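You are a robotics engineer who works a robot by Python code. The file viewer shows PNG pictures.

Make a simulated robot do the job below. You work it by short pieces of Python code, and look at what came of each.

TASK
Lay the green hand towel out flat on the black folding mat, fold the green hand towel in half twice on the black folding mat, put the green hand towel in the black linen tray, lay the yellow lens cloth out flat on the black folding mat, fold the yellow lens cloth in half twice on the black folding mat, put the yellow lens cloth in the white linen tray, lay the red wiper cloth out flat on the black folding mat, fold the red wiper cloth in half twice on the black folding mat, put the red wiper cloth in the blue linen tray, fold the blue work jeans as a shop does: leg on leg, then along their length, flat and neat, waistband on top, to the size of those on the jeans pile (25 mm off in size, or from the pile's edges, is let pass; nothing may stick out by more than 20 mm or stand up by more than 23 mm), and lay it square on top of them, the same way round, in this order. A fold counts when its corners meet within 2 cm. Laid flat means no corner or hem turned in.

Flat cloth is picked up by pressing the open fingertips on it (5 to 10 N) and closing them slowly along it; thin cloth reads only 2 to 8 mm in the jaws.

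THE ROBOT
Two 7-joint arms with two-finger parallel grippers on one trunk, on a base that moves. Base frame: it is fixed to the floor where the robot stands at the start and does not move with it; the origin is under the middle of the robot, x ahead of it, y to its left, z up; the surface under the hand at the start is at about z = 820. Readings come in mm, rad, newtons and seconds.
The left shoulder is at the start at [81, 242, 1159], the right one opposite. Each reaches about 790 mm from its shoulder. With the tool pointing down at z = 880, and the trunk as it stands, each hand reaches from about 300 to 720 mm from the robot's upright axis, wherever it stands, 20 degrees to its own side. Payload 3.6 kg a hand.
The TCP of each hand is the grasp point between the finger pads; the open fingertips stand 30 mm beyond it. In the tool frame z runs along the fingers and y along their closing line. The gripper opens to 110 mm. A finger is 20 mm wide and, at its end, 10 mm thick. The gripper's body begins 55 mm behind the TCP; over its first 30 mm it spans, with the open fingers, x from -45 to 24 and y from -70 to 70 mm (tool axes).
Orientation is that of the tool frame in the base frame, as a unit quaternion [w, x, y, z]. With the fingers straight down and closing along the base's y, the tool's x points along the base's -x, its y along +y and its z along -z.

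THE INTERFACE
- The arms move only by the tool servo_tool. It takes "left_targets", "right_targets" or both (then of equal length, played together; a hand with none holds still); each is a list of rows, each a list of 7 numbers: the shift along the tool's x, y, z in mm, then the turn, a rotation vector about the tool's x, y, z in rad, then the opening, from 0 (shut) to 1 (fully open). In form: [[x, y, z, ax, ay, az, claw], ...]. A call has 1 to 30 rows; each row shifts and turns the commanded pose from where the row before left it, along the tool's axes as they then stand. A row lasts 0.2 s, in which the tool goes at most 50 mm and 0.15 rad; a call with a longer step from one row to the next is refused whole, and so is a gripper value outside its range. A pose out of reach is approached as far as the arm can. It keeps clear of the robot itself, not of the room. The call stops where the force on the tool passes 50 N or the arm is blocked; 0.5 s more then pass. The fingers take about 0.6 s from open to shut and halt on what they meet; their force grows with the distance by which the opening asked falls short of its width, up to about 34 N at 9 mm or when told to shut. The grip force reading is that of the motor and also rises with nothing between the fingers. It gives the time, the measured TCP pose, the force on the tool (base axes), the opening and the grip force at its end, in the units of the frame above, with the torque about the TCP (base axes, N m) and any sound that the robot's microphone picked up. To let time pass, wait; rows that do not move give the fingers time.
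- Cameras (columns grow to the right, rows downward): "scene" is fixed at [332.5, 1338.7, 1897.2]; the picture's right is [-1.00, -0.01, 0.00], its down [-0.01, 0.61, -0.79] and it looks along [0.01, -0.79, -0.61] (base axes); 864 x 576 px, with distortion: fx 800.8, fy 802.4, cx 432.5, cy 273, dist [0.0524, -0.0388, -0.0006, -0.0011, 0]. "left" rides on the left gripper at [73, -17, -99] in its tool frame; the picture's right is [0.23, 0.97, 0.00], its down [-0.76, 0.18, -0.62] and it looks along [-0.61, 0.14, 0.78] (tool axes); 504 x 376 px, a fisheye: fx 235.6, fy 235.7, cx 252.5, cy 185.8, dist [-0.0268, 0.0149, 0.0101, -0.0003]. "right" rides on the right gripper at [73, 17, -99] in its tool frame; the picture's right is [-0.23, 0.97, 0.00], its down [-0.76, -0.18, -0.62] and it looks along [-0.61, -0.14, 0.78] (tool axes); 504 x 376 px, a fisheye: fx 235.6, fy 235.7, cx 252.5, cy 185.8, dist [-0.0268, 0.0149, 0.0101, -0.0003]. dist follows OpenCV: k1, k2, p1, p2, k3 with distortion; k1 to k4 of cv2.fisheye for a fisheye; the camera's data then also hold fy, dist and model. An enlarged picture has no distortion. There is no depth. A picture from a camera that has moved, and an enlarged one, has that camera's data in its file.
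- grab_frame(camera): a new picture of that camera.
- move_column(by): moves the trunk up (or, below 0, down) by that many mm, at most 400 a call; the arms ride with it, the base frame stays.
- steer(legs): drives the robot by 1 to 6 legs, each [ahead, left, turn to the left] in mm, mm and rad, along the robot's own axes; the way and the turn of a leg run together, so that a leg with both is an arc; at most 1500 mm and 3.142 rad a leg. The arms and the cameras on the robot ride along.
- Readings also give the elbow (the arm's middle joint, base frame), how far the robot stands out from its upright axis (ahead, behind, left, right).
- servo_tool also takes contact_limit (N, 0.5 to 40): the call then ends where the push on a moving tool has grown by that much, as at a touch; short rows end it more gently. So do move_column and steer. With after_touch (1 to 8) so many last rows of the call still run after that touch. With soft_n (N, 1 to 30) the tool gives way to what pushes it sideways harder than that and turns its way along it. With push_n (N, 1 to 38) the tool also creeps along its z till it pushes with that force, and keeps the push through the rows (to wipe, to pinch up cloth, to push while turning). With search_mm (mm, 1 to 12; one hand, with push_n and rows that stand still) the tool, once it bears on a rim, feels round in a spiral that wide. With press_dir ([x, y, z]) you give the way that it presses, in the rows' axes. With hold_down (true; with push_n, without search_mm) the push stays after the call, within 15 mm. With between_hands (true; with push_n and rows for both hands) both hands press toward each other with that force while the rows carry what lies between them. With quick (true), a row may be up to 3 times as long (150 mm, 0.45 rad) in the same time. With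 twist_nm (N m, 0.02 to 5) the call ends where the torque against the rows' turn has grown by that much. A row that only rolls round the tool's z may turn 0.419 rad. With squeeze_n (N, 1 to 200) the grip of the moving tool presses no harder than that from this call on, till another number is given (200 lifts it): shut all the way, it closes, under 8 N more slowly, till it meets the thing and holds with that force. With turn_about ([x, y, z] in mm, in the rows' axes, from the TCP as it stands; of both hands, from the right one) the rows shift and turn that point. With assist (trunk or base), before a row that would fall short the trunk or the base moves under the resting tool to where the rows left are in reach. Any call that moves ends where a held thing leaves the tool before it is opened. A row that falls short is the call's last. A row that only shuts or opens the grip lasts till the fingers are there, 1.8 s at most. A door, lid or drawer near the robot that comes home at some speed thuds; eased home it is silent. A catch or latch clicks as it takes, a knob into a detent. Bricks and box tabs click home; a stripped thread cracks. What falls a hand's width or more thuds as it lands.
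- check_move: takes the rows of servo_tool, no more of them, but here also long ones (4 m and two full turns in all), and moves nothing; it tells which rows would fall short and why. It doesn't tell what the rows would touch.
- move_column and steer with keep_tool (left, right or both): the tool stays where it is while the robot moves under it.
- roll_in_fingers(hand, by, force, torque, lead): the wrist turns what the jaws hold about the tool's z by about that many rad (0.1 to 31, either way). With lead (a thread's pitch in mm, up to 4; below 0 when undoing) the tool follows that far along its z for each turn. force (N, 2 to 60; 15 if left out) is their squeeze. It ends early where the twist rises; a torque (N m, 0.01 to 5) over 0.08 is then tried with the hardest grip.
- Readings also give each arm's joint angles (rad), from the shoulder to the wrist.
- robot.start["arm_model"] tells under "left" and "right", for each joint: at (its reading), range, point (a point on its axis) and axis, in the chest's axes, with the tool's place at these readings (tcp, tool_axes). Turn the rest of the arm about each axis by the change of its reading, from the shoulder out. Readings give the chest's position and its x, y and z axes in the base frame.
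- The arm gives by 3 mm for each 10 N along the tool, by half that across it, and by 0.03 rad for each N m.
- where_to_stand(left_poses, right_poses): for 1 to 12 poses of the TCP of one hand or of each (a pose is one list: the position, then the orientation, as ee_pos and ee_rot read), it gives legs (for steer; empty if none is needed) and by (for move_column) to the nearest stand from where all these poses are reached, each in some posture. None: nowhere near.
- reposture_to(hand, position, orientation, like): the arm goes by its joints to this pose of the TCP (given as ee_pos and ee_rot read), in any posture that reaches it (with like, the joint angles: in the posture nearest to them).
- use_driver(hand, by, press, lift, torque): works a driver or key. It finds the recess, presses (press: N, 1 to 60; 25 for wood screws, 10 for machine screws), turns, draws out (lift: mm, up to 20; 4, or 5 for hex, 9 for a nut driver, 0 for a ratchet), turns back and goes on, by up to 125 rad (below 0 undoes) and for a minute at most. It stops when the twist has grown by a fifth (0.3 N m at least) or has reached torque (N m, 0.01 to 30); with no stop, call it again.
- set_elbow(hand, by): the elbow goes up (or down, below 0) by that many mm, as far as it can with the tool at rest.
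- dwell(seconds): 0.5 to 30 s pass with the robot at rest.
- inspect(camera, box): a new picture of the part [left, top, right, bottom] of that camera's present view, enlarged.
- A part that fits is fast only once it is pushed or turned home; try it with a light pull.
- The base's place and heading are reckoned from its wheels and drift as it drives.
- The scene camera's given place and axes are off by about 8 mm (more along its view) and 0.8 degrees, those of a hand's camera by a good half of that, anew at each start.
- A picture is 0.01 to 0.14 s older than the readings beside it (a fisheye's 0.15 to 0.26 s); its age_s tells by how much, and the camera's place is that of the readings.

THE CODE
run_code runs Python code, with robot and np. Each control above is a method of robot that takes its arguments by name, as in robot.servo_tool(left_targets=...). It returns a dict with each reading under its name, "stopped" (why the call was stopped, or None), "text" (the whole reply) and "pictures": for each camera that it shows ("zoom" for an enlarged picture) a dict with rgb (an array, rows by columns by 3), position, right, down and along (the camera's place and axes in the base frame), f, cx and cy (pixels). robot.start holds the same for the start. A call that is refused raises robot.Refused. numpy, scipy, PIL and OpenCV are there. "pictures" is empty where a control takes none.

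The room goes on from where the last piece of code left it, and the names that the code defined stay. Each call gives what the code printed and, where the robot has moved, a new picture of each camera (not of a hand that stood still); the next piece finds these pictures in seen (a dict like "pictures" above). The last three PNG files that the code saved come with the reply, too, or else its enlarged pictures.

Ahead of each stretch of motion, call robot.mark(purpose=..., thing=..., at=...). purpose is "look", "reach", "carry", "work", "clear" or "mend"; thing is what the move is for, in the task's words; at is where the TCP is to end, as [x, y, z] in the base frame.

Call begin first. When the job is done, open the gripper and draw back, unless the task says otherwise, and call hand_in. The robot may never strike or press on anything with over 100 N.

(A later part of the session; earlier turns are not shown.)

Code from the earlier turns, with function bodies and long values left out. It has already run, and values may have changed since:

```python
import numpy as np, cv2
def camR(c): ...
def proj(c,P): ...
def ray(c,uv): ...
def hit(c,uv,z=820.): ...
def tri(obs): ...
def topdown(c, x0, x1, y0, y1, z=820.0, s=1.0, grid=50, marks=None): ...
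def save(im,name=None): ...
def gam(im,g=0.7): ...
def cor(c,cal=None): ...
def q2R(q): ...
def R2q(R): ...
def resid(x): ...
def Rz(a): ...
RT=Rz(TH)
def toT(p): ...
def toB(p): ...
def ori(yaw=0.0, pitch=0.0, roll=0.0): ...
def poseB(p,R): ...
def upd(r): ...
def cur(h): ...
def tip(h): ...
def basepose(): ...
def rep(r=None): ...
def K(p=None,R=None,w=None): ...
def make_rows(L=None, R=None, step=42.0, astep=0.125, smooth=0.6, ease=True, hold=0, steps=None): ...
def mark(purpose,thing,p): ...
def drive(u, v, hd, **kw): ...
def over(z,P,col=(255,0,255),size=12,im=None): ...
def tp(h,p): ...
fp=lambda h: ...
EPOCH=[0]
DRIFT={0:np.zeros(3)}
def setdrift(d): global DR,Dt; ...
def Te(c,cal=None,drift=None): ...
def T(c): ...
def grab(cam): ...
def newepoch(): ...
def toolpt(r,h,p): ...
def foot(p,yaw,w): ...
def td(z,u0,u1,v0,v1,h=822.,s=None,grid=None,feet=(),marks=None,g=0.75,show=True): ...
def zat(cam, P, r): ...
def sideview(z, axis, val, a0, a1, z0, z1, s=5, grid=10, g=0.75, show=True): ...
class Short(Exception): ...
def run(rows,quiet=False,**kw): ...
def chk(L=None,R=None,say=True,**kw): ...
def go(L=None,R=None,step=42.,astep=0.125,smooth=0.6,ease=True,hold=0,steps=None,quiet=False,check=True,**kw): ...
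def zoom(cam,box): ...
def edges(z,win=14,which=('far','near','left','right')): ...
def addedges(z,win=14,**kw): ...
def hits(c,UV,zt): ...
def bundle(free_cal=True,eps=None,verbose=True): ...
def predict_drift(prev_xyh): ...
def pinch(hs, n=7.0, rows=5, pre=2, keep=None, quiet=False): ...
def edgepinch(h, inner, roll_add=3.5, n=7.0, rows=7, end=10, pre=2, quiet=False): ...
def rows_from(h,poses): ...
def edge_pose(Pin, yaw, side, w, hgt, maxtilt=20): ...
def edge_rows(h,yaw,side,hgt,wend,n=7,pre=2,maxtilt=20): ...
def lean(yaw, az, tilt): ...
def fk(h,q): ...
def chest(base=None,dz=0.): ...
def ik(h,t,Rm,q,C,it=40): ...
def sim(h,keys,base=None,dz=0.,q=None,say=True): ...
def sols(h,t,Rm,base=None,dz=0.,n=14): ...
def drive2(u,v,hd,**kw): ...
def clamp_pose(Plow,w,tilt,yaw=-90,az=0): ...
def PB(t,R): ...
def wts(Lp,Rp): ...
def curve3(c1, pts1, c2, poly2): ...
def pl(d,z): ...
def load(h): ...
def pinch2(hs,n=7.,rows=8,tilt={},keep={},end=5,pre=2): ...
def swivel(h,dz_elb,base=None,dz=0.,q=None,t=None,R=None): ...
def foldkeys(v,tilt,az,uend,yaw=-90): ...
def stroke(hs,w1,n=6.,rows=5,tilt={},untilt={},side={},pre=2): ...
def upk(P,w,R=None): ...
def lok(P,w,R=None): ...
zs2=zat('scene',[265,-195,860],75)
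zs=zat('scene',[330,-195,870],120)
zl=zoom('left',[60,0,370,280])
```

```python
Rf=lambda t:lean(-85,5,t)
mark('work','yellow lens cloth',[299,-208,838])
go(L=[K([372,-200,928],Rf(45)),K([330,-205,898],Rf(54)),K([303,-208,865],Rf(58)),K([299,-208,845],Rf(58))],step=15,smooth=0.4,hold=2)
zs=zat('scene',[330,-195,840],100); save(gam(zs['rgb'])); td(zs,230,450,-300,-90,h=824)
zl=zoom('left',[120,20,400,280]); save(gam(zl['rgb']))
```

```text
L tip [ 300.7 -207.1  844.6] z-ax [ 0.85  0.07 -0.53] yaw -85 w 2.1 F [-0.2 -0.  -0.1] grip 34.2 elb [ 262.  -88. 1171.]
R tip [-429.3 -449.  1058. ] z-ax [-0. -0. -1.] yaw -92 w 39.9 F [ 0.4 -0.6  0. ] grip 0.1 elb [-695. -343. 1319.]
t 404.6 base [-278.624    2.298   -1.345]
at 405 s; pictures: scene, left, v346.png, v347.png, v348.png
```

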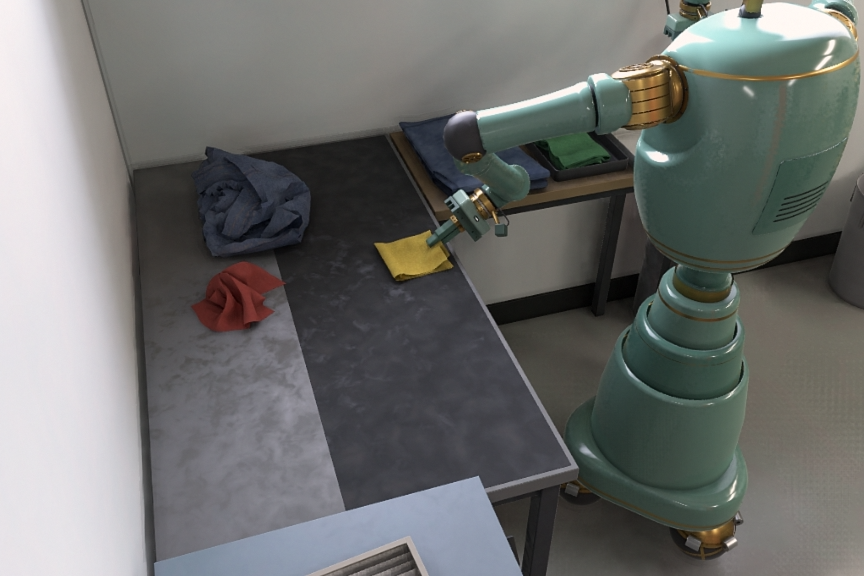

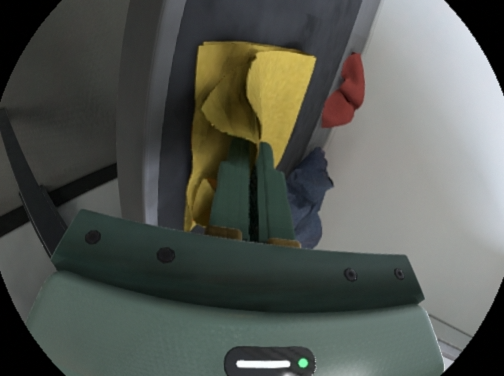

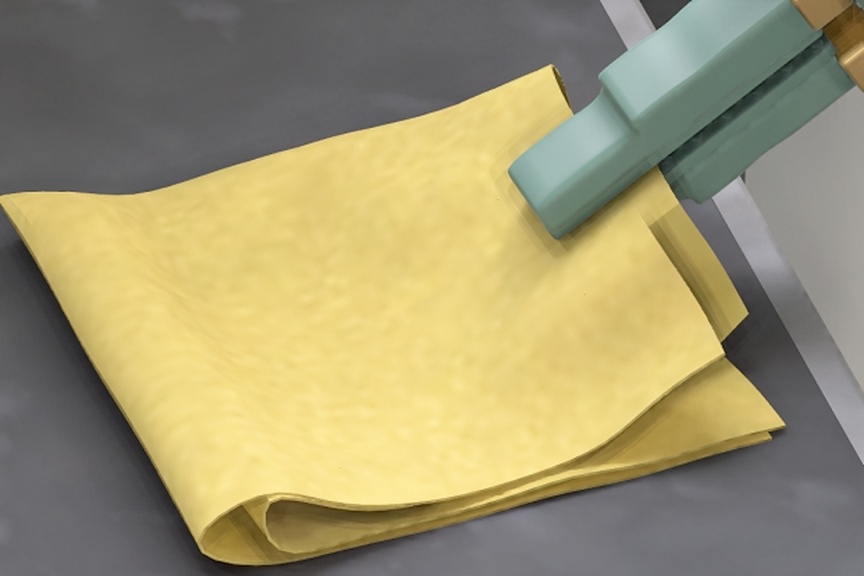

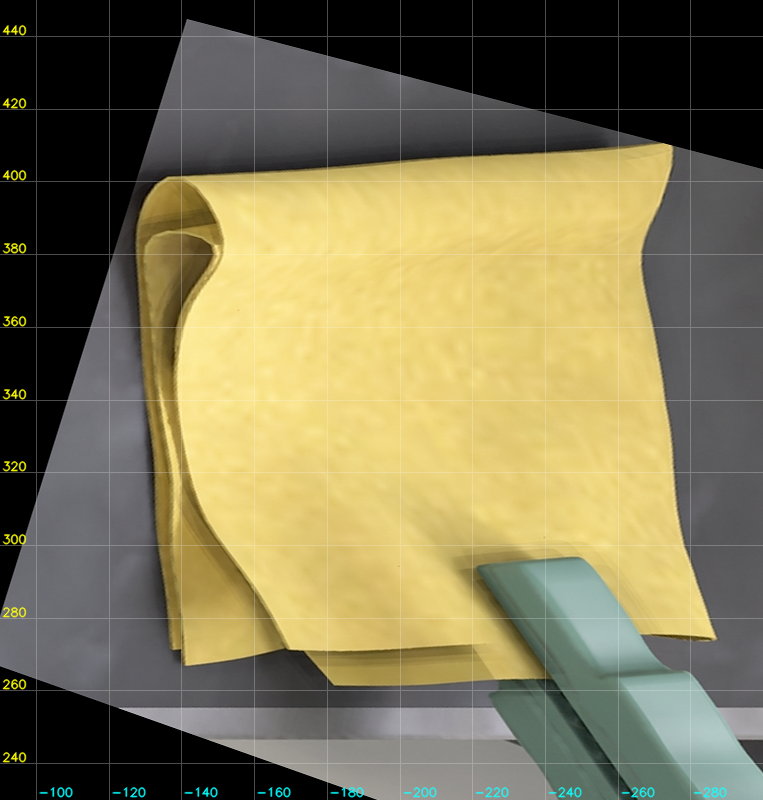

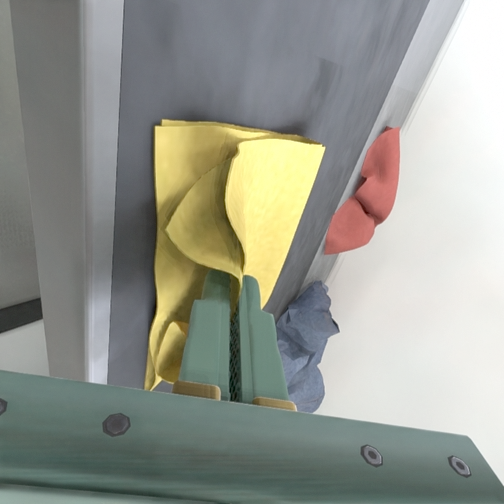

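```python
DRIFT[EPOCH[0]]=DRIFT[EPOCH[0]]+np.r_[(RT@np.array([0,5.,0]))[:2],0]; setdrift(DRIFT[EPOCH[0]])
for nm,a,b in (('L4',(724,355),(240,143)),('L3',(748,315),(167,228)),('L2',(786,427),(156,126)),('L1',(772,438),(161,121)),('apex',(203,553),(324,146))):
    print(nm,tri([(T(zs),a),(T(zl),b)]))
print(tip('left'))
z2=zat('left',[280,-165,840],45); save(gam(z2['rgb']))
z3=zat('scene',[280,-165,840],45); save(gam(z3['rgb']))
```

```text
L4 (array([ 280.3023, -143.7601,  843.7069]), [0.5076023125629684, 0.5076023125632625])
L3 (array([ 264.6468, -174.6564,  830.3439]), [0.853875650222206, 0.8538756502222322])
L2 (array([ 265.3846, -145.8106,  819.9417]), [0.5510587486278659, 0.5510587486279107])
L1 (array([ 269.0199, -144.3203,  818.67  ]), [0.39209475622347917, 0.3920947562233438])
apex (array([ 403.9326, -130.913 ,  832.9385]), [3.853343015826696, 3.8533430158266864])
[ 300.6867 -202.1011  844.6011]
at 405 s; pictures: v349.png, v350.png
```

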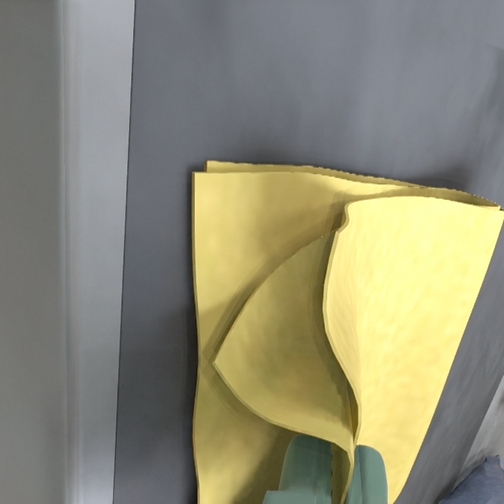

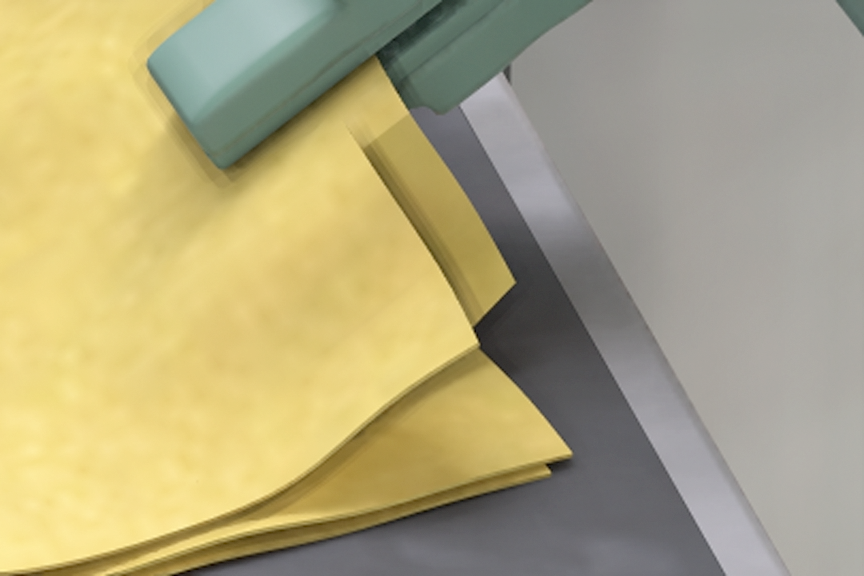

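```python
p=tip('left').copy()
mark('work','yellow lens cloth',[299,-202,835])
go(L=[K([302,-192,851]),K([302,-178,848]),K([301,-179,839]),K([299,-203,835.5])],step=7,smooth=0.3,hold=2)
z2=zat('left',[280,-165,835],55); save(gam(z2['rgb']))
z3=zat('scene',[310,-190,835],85); save(gam(z3['rgb']))
```

```text
L tip [ 297.9 -202.4  834.8] z-ax [ 0.85  0.07 -0.53] yaw -85 w 2.1 F [-0.5 -0.3 -0.4] grip 34.5 elb [ 260.  -83. 1158.]
R tip [-429.3 -443.9 1058. ] z-ax [-0. -0. -1.] yaw -92 w 39.9 F [0.1 0.3 0.1] grip 0.1 elb [-694. -336. 1318.]
t 407.1 base [-278.624    7.298   -1.345]
at 407 s; pictures: scene, left, v351.png, v352.png
```

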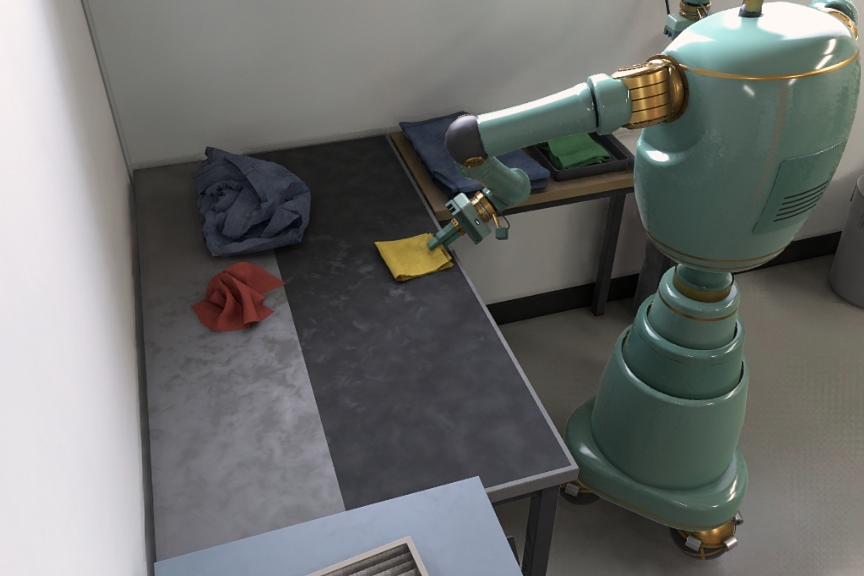

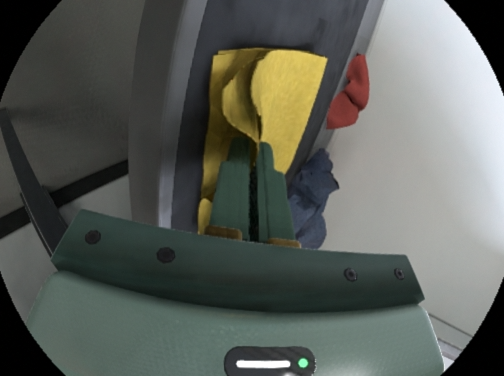

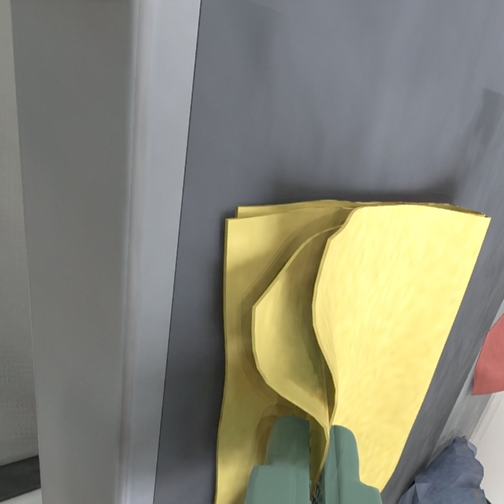

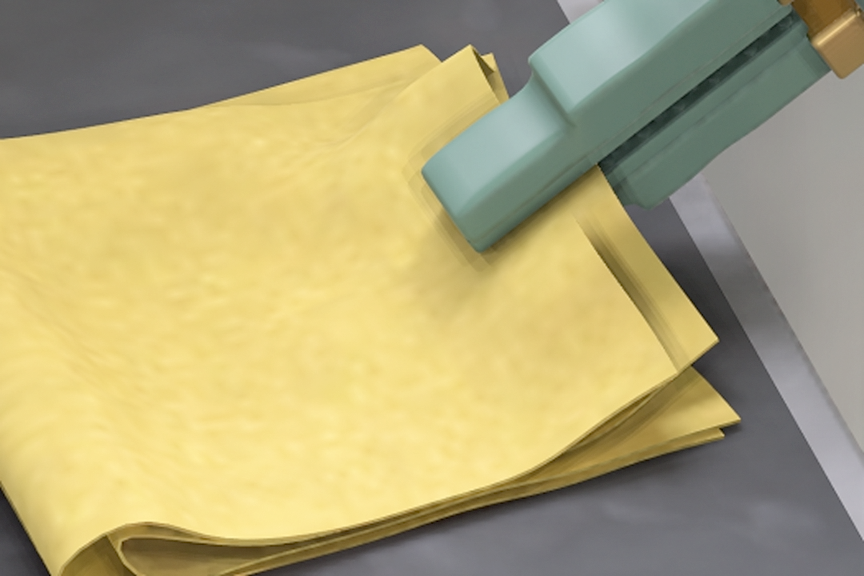

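```python
print('L3',tri([(T(z3),(718,341)),(T(z2),(255,305))]))
print('L4',tri([(T(z3),(678,371)),(T(z2),(355,207))]))
print('L2',tri([(T(z3),(740,420)),(T(z2),(228,220))]))
z4=zoom('left',[170,170,250,250]); save(gam(z4['rgb']))
z5=zat('scene',[285,-255,835],32); save(gam(z5['rgb']))
z6=zat('right',[285,-255,835],50); save(gam(z6['rgb']))
```

```text
L3 (array([ 263.7981, -163.4781,  829.9942]), [0.9377929689519957, 0.9377929689522452])
L4 (array([ 278.3819, -142.6149,  840.1724]), [0.2635360249831061, 0.2635360249830172])
L2 (array([ 263.6123, -150.6724,  820.4088]), [0.7189447331545784, 0.7189447331546397])
Traceback (most recent call last):
  File "code197", line 6, in <module>
    z6=zat('right',[285,-255,835],50); save(gam(z6['rgb']))
Refused: the op, or a key or number that it needs
at 407 s; pictures: v353.png, v354.png
```

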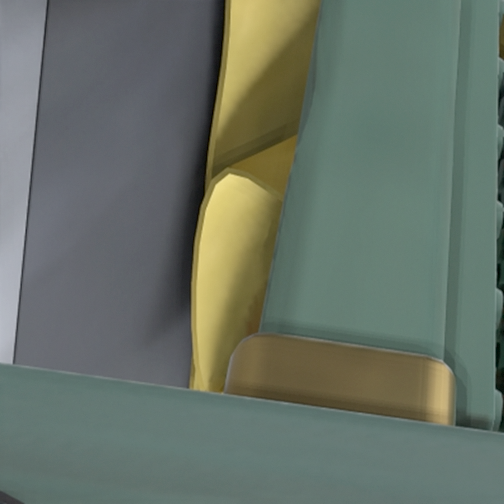

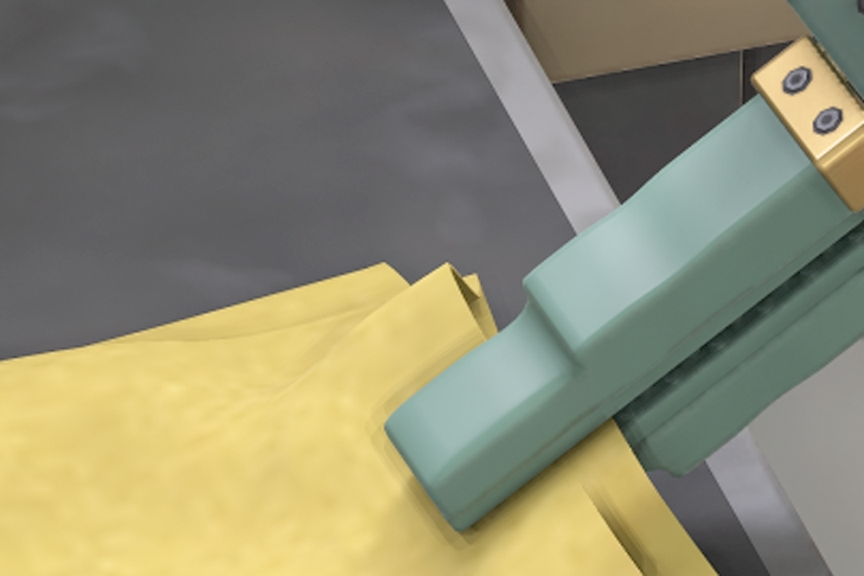

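```python
rep()
z=zat('scene',[330,-205,825],130); save(gam(z['rgb']))
zl=grab('left'); save(gam(zl['rgb']))
import inspect as _i
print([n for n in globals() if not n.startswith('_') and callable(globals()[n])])
```

```text
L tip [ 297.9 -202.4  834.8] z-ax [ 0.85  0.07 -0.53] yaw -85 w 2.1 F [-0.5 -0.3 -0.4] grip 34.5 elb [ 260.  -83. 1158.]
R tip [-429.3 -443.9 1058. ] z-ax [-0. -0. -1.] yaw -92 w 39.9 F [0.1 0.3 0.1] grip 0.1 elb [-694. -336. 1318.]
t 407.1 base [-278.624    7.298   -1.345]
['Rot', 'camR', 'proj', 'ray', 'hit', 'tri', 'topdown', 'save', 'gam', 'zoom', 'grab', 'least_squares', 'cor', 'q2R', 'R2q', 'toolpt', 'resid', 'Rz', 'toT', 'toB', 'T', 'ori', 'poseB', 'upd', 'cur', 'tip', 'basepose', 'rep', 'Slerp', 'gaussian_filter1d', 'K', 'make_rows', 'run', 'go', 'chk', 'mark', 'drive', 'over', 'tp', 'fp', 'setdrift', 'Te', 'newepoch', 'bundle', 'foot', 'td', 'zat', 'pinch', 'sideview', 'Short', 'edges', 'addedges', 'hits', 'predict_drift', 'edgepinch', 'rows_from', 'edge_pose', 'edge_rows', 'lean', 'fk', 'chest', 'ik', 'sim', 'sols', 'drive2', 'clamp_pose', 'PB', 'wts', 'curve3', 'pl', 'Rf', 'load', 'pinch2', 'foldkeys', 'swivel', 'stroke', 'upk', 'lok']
at 407 s; pictures: v355.png, v356.png
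```

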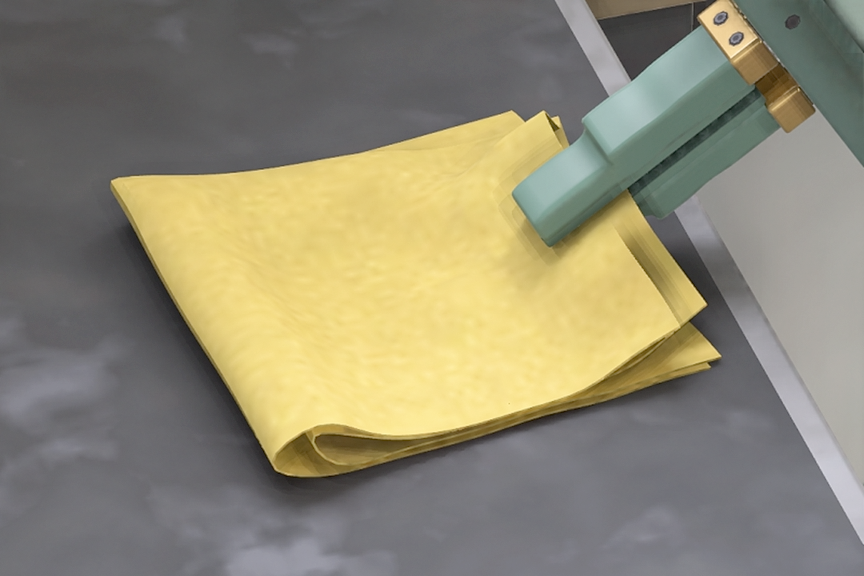

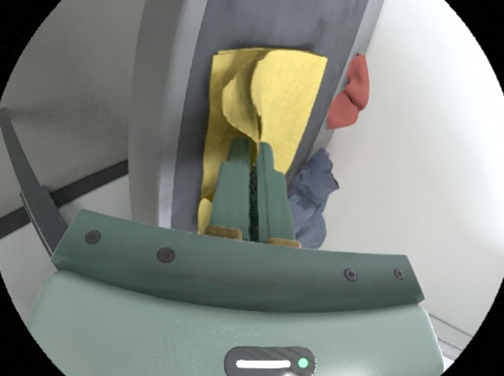

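```python
import os
print(os.getcwd(), os.listdir('.')[:10])
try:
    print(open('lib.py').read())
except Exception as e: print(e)
z=zat('scene',[285,-245,830],55); save(gam(z['rgb']))
z2=zat('left',[285,-200,830],110); save(gam(z2['rgb']))
```

```text
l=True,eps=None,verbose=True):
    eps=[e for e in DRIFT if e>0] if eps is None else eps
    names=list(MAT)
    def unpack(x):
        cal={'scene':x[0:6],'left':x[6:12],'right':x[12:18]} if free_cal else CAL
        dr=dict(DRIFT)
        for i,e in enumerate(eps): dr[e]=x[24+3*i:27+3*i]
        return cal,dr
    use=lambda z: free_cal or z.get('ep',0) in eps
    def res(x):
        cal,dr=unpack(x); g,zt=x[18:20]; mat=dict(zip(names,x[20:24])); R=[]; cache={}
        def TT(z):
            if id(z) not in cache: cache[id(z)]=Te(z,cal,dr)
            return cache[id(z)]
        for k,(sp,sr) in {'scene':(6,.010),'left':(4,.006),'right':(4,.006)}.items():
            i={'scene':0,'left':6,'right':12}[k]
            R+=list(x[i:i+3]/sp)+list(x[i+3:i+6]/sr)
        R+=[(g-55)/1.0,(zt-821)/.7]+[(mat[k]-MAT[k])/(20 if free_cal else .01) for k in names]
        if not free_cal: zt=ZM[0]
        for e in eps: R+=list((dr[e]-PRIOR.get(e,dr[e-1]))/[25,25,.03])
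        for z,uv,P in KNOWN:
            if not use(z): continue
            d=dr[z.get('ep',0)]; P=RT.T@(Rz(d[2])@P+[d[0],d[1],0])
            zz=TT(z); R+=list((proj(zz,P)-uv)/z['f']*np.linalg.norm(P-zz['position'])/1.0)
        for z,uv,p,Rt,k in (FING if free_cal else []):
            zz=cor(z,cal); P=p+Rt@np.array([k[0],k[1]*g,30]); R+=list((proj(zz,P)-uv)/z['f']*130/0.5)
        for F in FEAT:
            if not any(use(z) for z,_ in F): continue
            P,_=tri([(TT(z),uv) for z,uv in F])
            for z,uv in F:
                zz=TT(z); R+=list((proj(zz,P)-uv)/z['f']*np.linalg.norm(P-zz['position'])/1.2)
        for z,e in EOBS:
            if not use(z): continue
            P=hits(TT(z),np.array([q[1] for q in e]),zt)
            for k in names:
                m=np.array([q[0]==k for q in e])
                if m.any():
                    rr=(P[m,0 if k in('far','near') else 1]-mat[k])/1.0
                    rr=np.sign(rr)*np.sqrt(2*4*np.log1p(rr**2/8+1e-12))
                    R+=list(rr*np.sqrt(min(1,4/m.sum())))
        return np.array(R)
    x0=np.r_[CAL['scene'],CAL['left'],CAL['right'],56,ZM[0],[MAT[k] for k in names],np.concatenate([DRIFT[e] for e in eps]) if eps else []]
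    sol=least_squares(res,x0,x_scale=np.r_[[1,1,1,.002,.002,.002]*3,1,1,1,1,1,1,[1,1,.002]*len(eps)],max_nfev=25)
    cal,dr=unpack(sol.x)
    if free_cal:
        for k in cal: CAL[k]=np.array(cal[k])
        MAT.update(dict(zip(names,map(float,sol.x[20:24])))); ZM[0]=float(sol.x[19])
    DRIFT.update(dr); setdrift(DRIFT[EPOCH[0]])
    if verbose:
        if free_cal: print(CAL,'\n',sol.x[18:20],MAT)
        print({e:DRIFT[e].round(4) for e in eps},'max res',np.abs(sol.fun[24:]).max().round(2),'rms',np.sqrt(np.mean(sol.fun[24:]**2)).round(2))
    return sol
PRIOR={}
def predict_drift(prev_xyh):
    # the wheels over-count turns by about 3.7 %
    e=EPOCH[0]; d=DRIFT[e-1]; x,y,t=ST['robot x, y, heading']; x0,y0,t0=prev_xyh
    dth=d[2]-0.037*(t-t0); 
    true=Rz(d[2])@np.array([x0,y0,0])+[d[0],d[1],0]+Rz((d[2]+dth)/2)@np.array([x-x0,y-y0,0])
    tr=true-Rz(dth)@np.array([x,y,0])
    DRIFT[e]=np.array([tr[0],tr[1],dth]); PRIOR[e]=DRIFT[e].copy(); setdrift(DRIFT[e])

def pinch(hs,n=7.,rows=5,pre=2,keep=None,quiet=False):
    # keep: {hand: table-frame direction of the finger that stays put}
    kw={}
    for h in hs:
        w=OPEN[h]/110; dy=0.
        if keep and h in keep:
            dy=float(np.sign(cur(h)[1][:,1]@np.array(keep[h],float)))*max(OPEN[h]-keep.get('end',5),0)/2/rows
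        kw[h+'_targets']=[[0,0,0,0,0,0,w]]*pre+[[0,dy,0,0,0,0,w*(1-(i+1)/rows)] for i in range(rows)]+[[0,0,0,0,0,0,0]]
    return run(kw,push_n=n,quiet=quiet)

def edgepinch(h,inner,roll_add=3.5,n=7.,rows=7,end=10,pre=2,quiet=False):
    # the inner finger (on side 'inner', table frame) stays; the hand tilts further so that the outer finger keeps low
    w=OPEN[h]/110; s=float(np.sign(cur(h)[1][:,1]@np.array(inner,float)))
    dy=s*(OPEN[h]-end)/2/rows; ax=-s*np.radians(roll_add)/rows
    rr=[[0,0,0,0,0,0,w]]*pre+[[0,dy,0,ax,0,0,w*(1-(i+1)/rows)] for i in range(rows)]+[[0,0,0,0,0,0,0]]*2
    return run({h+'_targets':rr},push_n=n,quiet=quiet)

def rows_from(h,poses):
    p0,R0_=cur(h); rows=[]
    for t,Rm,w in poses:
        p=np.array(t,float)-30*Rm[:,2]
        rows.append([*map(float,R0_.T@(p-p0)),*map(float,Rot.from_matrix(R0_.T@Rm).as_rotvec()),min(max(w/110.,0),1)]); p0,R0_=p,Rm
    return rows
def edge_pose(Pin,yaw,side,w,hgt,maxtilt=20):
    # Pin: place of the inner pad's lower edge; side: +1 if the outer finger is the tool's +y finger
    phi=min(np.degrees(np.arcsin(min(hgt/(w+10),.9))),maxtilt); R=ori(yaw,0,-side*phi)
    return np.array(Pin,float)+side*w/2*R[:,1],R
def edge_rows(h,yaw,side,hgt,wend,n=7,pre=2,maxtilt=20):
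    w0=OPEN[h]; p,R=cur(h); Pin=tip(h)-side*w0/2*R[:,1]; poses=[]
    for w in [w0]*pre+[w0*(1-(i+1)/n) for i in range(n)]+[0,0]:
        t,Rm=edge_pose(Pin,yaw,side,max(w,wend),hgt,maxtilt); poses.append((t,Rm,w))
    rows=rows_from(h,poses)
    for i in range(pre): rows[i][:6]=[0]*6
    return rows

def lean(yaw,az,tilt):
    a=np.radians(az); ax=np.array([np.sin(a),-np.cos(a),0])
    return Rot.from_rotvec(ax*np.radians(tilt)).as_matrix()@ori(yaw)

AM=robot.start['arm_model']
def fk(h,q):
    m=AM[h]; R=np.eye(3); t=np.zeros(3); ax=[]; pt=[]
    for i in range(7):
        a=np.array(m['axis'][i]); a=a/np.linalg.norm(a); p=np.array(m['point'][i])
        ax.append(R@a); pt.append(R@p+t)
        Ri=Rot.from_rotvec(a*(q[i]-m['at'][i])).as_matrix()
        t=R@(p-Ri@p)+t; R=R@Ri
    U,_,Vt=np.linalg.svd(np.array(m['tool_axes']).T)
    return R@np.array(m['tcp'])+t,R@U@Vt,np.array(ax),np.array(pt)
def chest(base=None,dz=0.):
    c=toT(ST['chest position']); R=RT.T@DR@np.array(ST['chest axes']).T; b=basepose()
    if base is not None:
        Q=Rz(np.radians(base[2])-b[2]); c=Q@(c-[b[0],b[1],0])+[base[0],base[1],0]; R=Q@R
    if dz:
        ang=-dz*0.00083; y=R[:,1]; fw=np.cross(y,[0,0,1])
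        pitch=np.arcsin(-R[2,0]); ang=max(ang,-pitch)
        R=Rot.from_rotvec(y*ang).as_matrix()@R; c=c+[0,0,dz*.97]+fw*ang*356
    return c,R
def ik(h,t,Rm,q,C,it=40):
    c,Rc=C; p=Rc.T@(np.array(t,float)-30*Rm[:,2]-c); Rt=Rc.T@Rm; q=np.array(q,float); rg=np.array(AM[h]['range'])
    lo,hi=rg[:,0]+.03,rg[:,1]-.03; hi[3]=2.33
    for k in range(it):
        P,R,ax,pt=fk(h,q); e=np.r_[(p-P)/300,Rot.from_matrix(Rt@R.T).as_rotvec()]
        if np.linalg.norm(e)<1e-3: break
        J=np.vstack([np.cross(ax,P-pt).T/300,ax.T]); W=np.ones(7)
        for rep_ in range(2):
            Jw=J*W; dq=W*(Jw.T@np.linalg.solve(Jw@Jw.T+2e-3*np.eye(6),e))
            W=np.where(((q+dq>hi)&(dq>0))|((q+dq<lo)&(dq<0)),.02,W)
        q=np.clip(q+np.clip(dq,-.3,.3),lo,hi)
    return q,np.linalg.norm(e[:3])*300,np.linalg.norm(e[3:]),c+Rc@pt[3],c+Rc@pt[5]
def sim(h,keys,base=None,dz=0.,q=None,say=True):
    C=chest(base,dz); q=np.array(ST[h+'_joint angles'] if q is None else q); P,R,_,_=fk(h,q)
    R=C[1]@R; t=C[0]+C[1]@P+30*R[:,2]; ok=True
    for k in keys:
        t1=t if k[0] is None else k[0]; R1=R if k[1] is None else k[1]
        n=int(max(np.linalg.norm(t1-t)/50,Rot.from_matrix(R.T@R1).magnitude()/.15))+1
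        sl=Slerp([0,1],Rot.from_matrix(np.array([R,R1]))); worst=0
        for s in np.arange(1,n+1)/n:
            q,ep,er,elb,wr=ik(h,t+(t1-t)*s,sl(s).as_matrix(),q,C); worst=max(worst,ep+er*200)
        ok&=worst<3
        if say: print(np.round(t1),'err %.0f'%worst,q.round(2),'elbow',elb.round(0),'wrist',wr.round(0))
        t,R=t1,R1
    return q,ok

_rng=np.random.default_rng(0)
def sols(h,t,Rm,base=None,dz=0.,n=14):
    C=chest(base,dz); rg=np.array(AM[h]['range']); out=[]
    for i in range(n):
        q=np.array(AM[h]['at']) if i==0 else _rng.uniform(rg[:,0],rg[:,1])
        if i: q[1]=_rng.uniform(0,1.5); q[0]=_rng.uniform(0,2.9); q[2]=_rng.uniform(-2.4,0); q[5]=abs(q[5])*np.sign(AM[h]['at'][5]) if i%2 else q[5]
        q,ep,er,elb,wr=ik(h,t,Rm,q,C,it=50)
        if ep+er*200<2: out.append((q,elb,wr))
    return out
at 407 s; pictures: v357.png, v358.png
```

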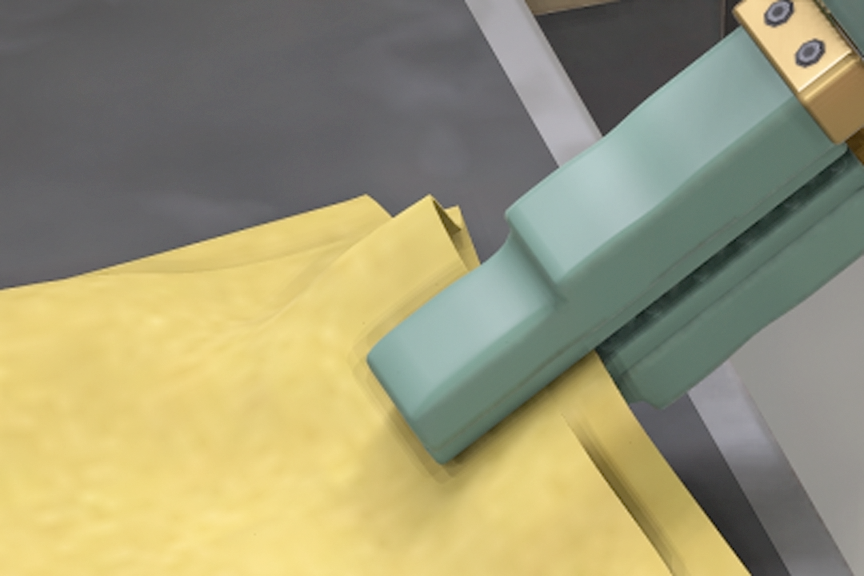

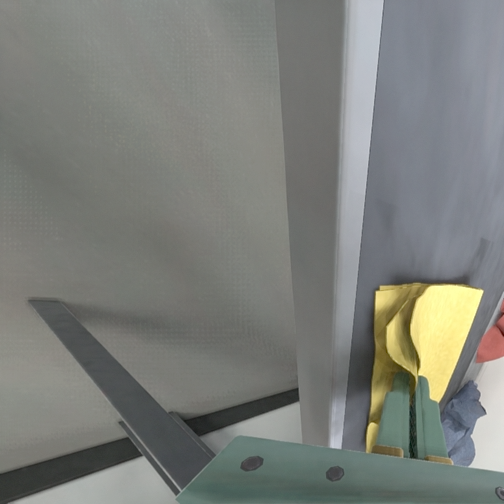

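```python
s=open('lib.py').read(); i=s.find('def bundle')
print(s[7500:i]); 
z2=zoom('left',[180,30,340,250]); save(gam(z2['rgb']))
z3=zoom('left',[185,180,245,250]); save(gam(z3['rgb']))
```

```text
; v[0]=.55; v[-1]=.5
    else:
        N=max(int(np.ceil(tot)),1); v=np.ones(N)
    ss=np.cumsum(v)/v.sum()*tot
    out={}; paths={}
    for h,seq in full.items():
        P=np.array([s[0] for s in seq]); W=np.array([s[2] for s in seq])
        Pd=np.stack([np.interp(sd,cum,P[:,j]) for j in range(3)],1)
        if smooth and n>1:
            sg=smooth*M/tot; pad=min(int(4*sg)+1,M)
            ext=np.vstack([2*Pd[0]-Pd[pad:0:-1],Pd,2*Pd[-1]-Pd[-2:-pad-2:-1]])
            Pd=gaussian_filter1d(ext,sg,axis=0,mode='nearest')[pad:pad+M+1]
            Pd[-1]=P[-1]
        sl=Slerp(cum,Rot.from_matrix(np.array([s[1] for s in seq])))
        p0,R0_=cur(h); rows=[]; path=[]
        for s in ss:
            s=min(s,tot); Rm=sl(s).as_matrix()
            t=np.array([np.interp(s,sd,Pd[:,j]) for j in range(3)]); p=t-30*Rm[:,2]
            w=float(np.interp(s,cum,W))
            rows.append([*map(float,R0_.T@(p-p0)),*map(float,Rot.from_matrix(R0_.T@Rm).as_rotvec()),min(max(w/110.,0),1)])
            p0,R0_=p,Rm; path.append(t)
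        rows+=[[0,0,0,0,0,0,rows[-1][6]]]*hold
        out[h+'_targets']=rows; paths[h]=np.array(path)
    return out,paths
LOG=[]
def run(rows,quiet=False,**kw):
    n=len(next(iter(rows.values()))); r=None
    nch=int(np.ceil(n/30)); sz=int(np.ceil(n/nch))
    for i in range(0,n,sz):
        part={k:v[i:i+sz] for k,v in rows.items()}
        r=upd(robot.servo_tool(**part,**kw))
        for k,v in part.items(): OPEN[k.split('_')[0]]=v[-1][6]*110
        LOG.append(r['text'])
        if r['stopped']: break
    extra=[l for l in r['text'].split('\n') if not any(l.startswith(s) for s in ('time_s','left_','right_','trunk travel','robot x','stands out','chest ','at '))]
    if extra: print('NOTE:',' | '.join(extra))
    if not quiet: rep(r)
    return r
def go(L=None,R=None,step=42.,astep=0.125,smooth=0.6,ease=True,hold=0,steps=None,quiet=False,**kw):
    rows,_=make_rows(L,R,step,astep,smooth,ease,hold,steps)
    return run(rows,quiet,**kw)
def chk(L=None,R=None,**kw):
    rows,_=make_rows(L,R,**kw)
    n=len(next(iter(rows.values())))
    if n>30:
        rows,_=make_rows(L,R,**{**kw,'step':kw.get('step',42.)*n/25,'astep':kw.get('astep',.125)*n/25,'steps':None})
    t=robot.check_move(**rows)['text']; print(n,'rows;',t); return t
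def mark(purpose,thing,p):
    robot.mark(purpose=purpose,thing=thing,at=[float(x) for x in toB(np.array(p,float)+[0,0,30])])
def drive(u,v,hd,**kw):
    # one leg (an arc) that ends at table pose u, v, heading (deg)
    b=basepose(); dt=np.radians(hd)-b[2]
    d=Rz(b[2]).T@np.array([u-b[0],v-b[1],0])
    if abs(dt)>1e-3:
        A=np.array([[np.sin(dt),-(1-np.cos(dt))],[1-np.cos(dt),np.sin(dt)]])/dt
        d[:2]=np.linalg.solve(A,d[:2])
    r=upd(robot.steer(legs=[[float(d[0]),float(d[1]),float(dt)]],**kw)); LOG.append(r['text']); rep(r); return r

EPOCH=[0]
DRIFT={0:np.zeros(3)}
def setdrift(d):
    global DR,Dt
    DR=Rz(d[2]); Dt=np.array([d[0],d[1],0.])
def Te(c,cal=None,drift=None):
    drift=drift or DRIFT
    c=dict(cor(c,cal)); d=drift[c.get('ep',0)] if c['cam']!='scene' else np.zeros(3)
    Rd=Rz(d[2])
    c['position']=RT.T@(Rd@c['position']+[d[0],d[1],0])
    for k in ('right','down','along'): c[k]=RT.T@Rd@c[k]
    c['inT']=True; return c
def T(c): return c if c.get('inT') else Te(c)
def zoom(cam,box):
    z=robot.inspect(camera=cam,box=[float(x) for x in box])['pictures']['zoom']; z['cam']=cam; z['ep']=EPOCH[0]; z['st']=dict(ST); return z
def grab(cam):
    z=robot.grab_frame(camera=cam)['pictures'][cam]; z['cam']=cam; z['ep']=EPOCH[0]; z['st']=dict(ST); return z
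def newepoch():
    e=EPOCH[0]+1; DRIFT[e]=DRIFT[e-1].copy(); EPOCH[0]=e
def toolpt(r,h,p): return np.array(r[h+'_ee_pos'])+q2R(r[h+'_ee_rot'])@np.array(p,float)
at 407 s; pictures: v359.png, v360.png
```

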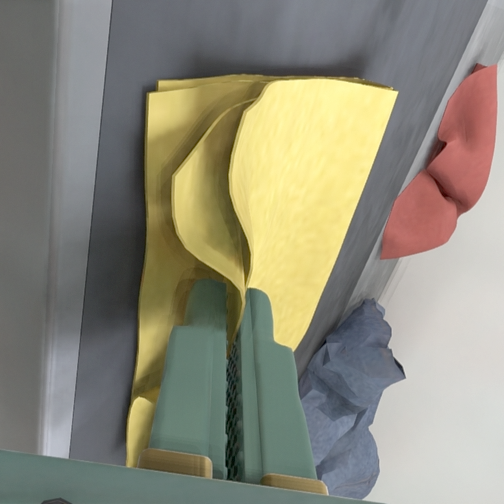

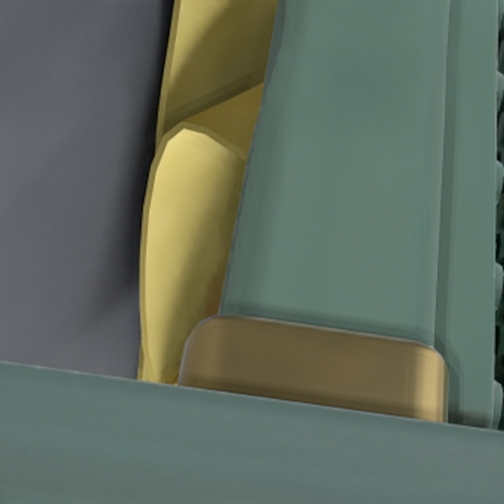

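```python
for zz in (826,830,835):
    print(zz,[hit(T(z3),uv,zz).round(0) for uv in [(185,125),(155,150),(143,270),(145,378),(245,155),(165,120),(262,83)]])
for zz in (826,832,840,846):
    print(zz,[hit(T(z),uv,zz).round(0) for uv in [(430,195),(460,206),(443,208),(366,195),(440,232),(467,268),(478,268)]])
print(tri([(T(z),(460,206)),(T(z3),(145,378))]),tri([(T(z),(460,206)),(T(z3),(185,125))]),tri([(T(z),(460,206)),(T(z3),(143,270))]))
z4=zat('scene',[278,-250,833],25); save(gam(z4['rgb'],1.0))
print(s[15000:i][-6000:] if i>15000 else '')
```

```text
826 [array([ 274., -236.,  826.]), array([ 270., -237.,  826.]), array([ 272., -253.,  826.]), array([ 276., -272.,  826.]), array([ 286., -247.,  826.]), array([ 271., -234.,  826.]), array([ 286., -237.,  826.])]
830 [array([ 268., -230.,  830.]), array([ 264., -231.,  830.]), array([ 266., -246.,  830.]), array([ 270., -264.,  830.]), array([ 279., -240.,  830.]), array([ 265., -228.,  830.]), array([ 279., -231.,  830.])]
835 [array([ 261., -223.,  835.]), array([ 257., -224.,  835.]), array([ 259., -237.,  835.]), array([ 262., -253.,  835.]), array([ 271., -232.,  835.]), array([ 258., -221.,  835.]), array([ 271., -224.,  835.])]
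826 [array([ 277., -272.,  826.]), array([ 274., -268.,  826.]), array([ 276., -268.,  826.]), array([ 286., -275.,  826.]), array([ 279., -262.,  826.]), array([ 278., -252.,  826.]), array([ 276., -252.,  826.])]
832 [array([ 280., -264.,  832.]), array([ 276., -260.,  832.]), array([ 279., -260.,  832.]), array([ 289., -267.,  832.]), array([ 281., -254.,  832.]), array([ 280., -245.,  832.]), array([ 279., -244.,  832.])]
840 [array([ 283., -253.,  840.]), array([ 280., -249.,  840.]), array([ 282., -250.,  840.]), array([ 292., -256.,  840.]), array([ 285., -244.,  840.]), array([ 284., -234.,  840.]), array([ 282., -234.,  840.])]
846 [array([ 286., -245.,  846.]), array([ 282., -241.,  846.]), array([ 285., -242.,  846.]), array([ 295., -248.,  846.]), array([ 287., -236.,  846.]), array([ 286., -226.,  846.]), array([ 285., -226.,  846.])]
(array([ 273.6855, -267.9631,  826.9678]), [0.7946087977837376, 0.7946087977835531]) (array([ 279.1922, -246.9787,  830.0292]), [9.375937679642174, 9.375937679642261]) (array([ 275.8418, -260.6282,  826.403 ]), [4.1083697634279295, 4.108369763427862])
at 407 s; pictures: v361.png
```

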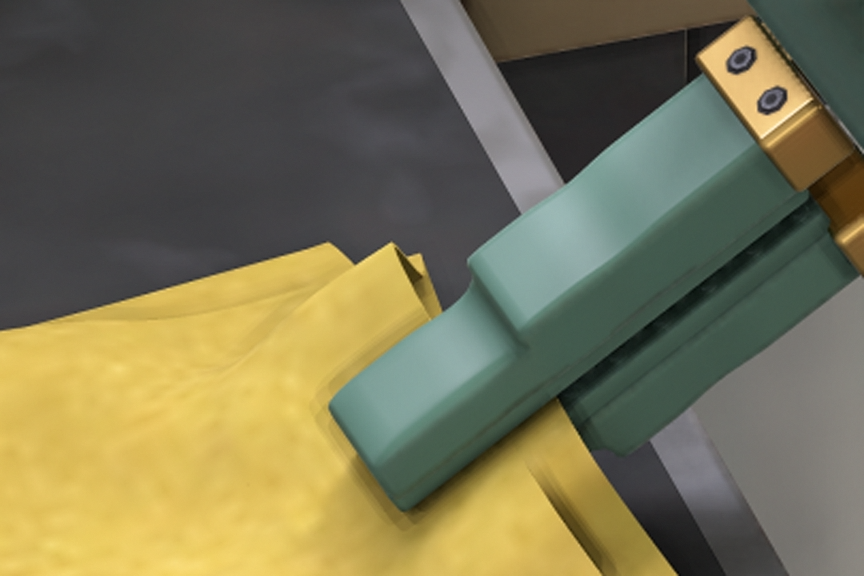

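```python
import inspect as _i
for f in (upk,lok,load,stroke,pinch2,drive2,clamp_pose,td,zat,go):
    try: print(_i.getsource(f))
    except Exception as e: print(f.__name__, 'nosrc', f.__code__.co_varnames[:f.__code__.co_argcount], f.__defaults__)
for t in (64,68,72):
    Rm=lean(-85,5,t)
    print(t); sim('left',[K([297.9,-202.4,835],Rm),K([275,-150,840],Rm),K([235,-120,870],Rm)])
```

```text
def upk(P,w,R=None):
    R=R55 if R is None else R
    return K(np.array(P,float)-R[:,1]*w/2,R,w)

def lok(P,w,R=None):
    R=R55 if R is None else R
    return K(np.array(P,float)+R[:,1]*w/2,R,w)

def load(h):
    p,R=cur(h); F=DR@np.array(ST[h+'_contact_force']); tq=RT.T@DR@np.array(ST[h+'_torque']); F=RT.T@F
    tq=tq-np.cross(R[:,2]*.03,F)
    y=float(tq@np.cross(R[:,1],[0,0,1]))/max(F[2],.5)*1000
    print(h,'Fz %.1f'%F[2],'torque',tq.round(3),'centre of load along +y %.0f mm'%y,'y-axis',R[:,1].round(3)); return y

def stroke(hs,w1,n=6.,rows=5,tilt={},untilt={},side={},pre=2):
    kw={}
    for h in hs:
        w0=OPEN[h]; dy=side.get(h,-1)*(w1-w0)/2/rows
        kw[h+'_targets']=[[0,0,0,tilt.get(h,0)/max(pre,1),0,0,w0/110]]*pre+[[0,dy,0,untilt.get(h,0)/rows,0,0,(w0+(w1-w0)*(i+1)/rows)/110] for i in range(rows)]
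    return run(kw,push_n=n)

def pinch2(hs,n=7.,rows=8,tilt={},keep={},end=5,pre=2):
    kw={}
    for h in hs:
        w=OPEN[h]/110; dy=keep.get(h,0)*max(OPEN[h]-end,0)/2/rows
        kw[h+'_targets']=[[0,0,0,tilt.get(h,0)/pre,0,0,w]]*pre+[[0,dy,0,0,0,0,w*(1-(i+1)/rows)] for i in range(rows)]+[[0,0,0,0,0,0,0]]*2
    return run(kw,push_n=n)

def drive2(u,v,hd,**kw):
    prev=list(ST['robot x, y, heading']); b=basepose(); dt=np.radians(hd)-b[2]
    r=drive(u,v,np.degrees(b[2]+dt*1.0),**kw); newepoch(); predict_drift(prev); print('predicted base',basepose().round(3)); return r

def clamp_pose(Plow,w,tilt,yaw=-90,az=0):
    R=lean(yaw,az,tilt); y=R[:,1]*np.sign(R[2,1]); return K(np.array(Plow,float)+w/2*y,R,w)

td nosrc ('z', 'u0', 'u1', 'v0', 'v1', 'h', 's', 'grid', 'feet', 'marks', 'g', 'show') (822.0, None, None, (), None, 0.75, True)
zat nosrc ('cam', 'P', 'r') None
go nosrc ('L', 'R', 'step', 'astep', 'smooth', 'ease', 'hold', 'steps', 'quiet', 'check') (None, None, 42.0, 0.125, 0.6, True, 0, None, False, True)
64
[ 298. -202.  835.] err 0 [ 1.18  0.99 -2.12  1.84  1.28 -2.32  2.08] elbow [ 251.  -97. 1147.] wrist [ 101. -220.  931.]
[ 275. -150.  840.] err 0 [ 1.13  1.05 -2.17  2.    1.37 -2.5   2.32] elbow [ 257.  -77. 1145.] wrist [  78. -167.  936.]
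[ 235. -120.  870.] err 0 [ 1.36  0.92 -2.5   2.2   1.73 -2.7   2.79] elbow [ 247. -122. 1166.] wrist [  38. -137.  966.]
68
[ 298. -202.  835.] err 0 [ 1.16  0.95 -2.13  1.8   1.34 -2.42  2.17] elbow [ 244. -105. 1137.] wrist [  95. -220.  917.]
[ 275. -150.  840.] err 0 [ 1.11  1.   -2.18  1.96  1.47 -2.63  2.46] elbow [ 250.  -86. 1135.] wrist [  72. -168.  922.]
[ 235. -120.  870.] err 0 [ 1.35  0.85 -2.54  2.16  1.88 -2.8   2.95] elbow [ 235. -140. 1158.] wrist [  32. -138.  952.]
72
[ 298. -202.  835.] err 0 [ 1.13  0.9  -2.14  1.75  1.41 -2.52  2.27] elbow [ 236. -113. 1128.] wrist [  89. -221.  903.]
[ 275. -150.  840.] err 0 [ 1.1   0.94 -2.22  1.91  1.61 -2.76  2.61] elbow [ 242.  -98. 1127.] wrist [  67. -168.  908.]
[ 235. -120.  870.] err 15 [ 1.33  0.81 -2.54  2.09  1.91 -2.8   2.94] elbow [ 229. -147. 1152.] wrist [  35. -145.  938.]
at 407 s; pictures: none, as the robot has not moved
```

```python
R68=lean(-85,5,68)
P0=np.array([297.5,-202.0,835.0])
mark('work','yellow lens cloth',P0)
Plow=P0-R68[:,1]*1.0
go(L=[K(P0,R68,0),lok(Plow,16,R68)],step=10,astep=.06,ease=False,smooth=0)
z=zat('scene',[330,-205,825],130); save(gam(z['rgb']))
z2=zoom('left',[170,20,350,260]); save(gam(z2['rgb']))
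```

```text
L tip [ 300.2 -202.3  842.4] z-ax [ 0.93  0.08 -0.37] yaw -85 w 16.1 F [ 0.  -0.2  0.3] grip 0.1 elb [ 247. -102. 1140.]
R tip [-429.3 -443.9 1058. ] z-ax [-0. -0. -1.] yaw -92 w 39.9 F [-0.1  1.2 -0.5] grip 0.0 elb [-694. -336. 1318.]
t 408.4 base [-278.624    7.298   -1.345]
at 408 s; pictures: scene, left, v362.png, v363.png
```

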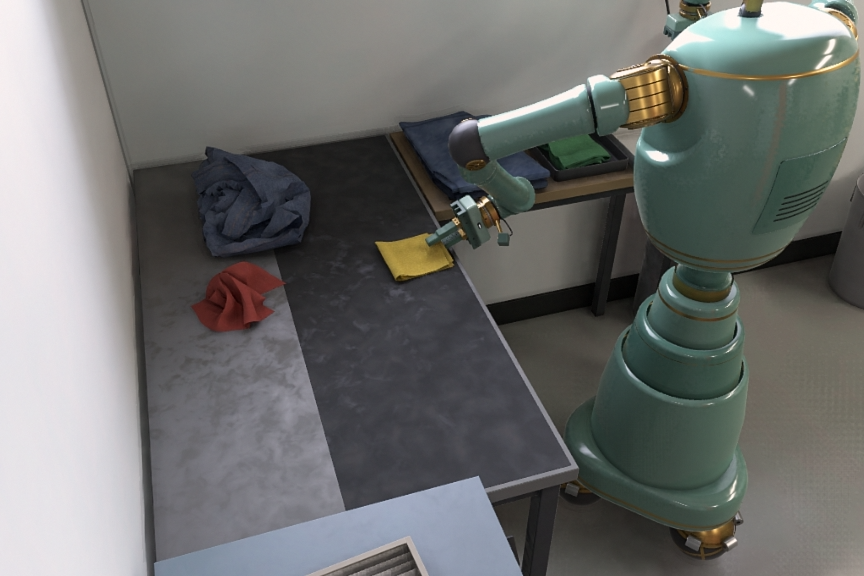

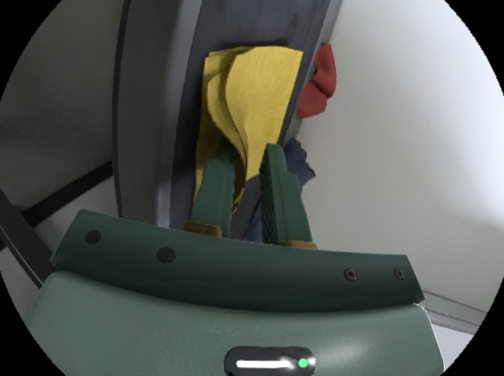

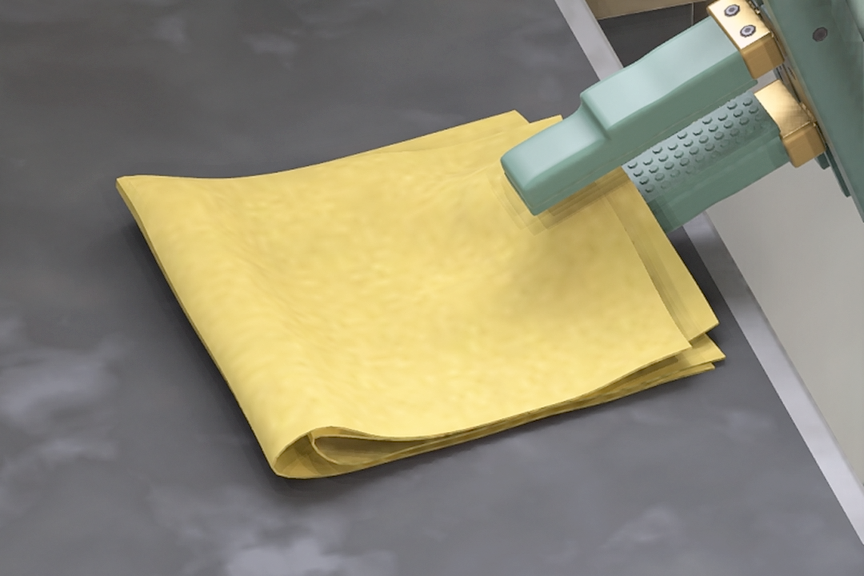

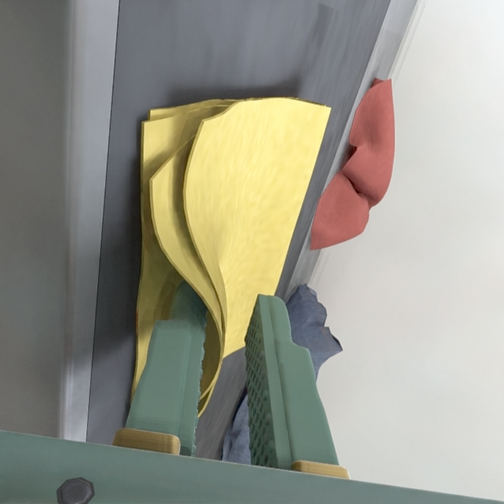

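```python
R62=lean(-85,5,62); R56=lean(-85,5,56)
mark('clear','yellow lens cloth',[225,-160,880])
go(L=[lok([292,-180,835],18,R68),lok([276,-162,835],22,R68),lok([250,-152,837],26,R62),lok([228,-165,868],36,R56)],steps=[12,12,14,25],smooth=.4)
z=zat('scene',[330,-205,825],130); save(gam(z['rgb']))
z2=zoom('left',[160,40,400,300]); save(gam(z2['rgb']))
```

```text
L tip [ 239.3 -164.1  883. ] z-ax [ 0.82  0.07 -0.56] yaw -85 w 36.3 F [-0.7  0.9  0. ] grip 0.0 elb [ 269.  -66. 1172.]
R tip [-429.3 -443.9 1058. ] z-ax [-0. -0. -1.] yaw -92 w 39.9 F [-0.2 -0.5  0.3] grip 0.1 elb [-694. -336. 1318.]
t 411.0 base [-278.624    7.298   -1.345]
at 411 s; pictures: scene, left, v364.png, v365.png
```

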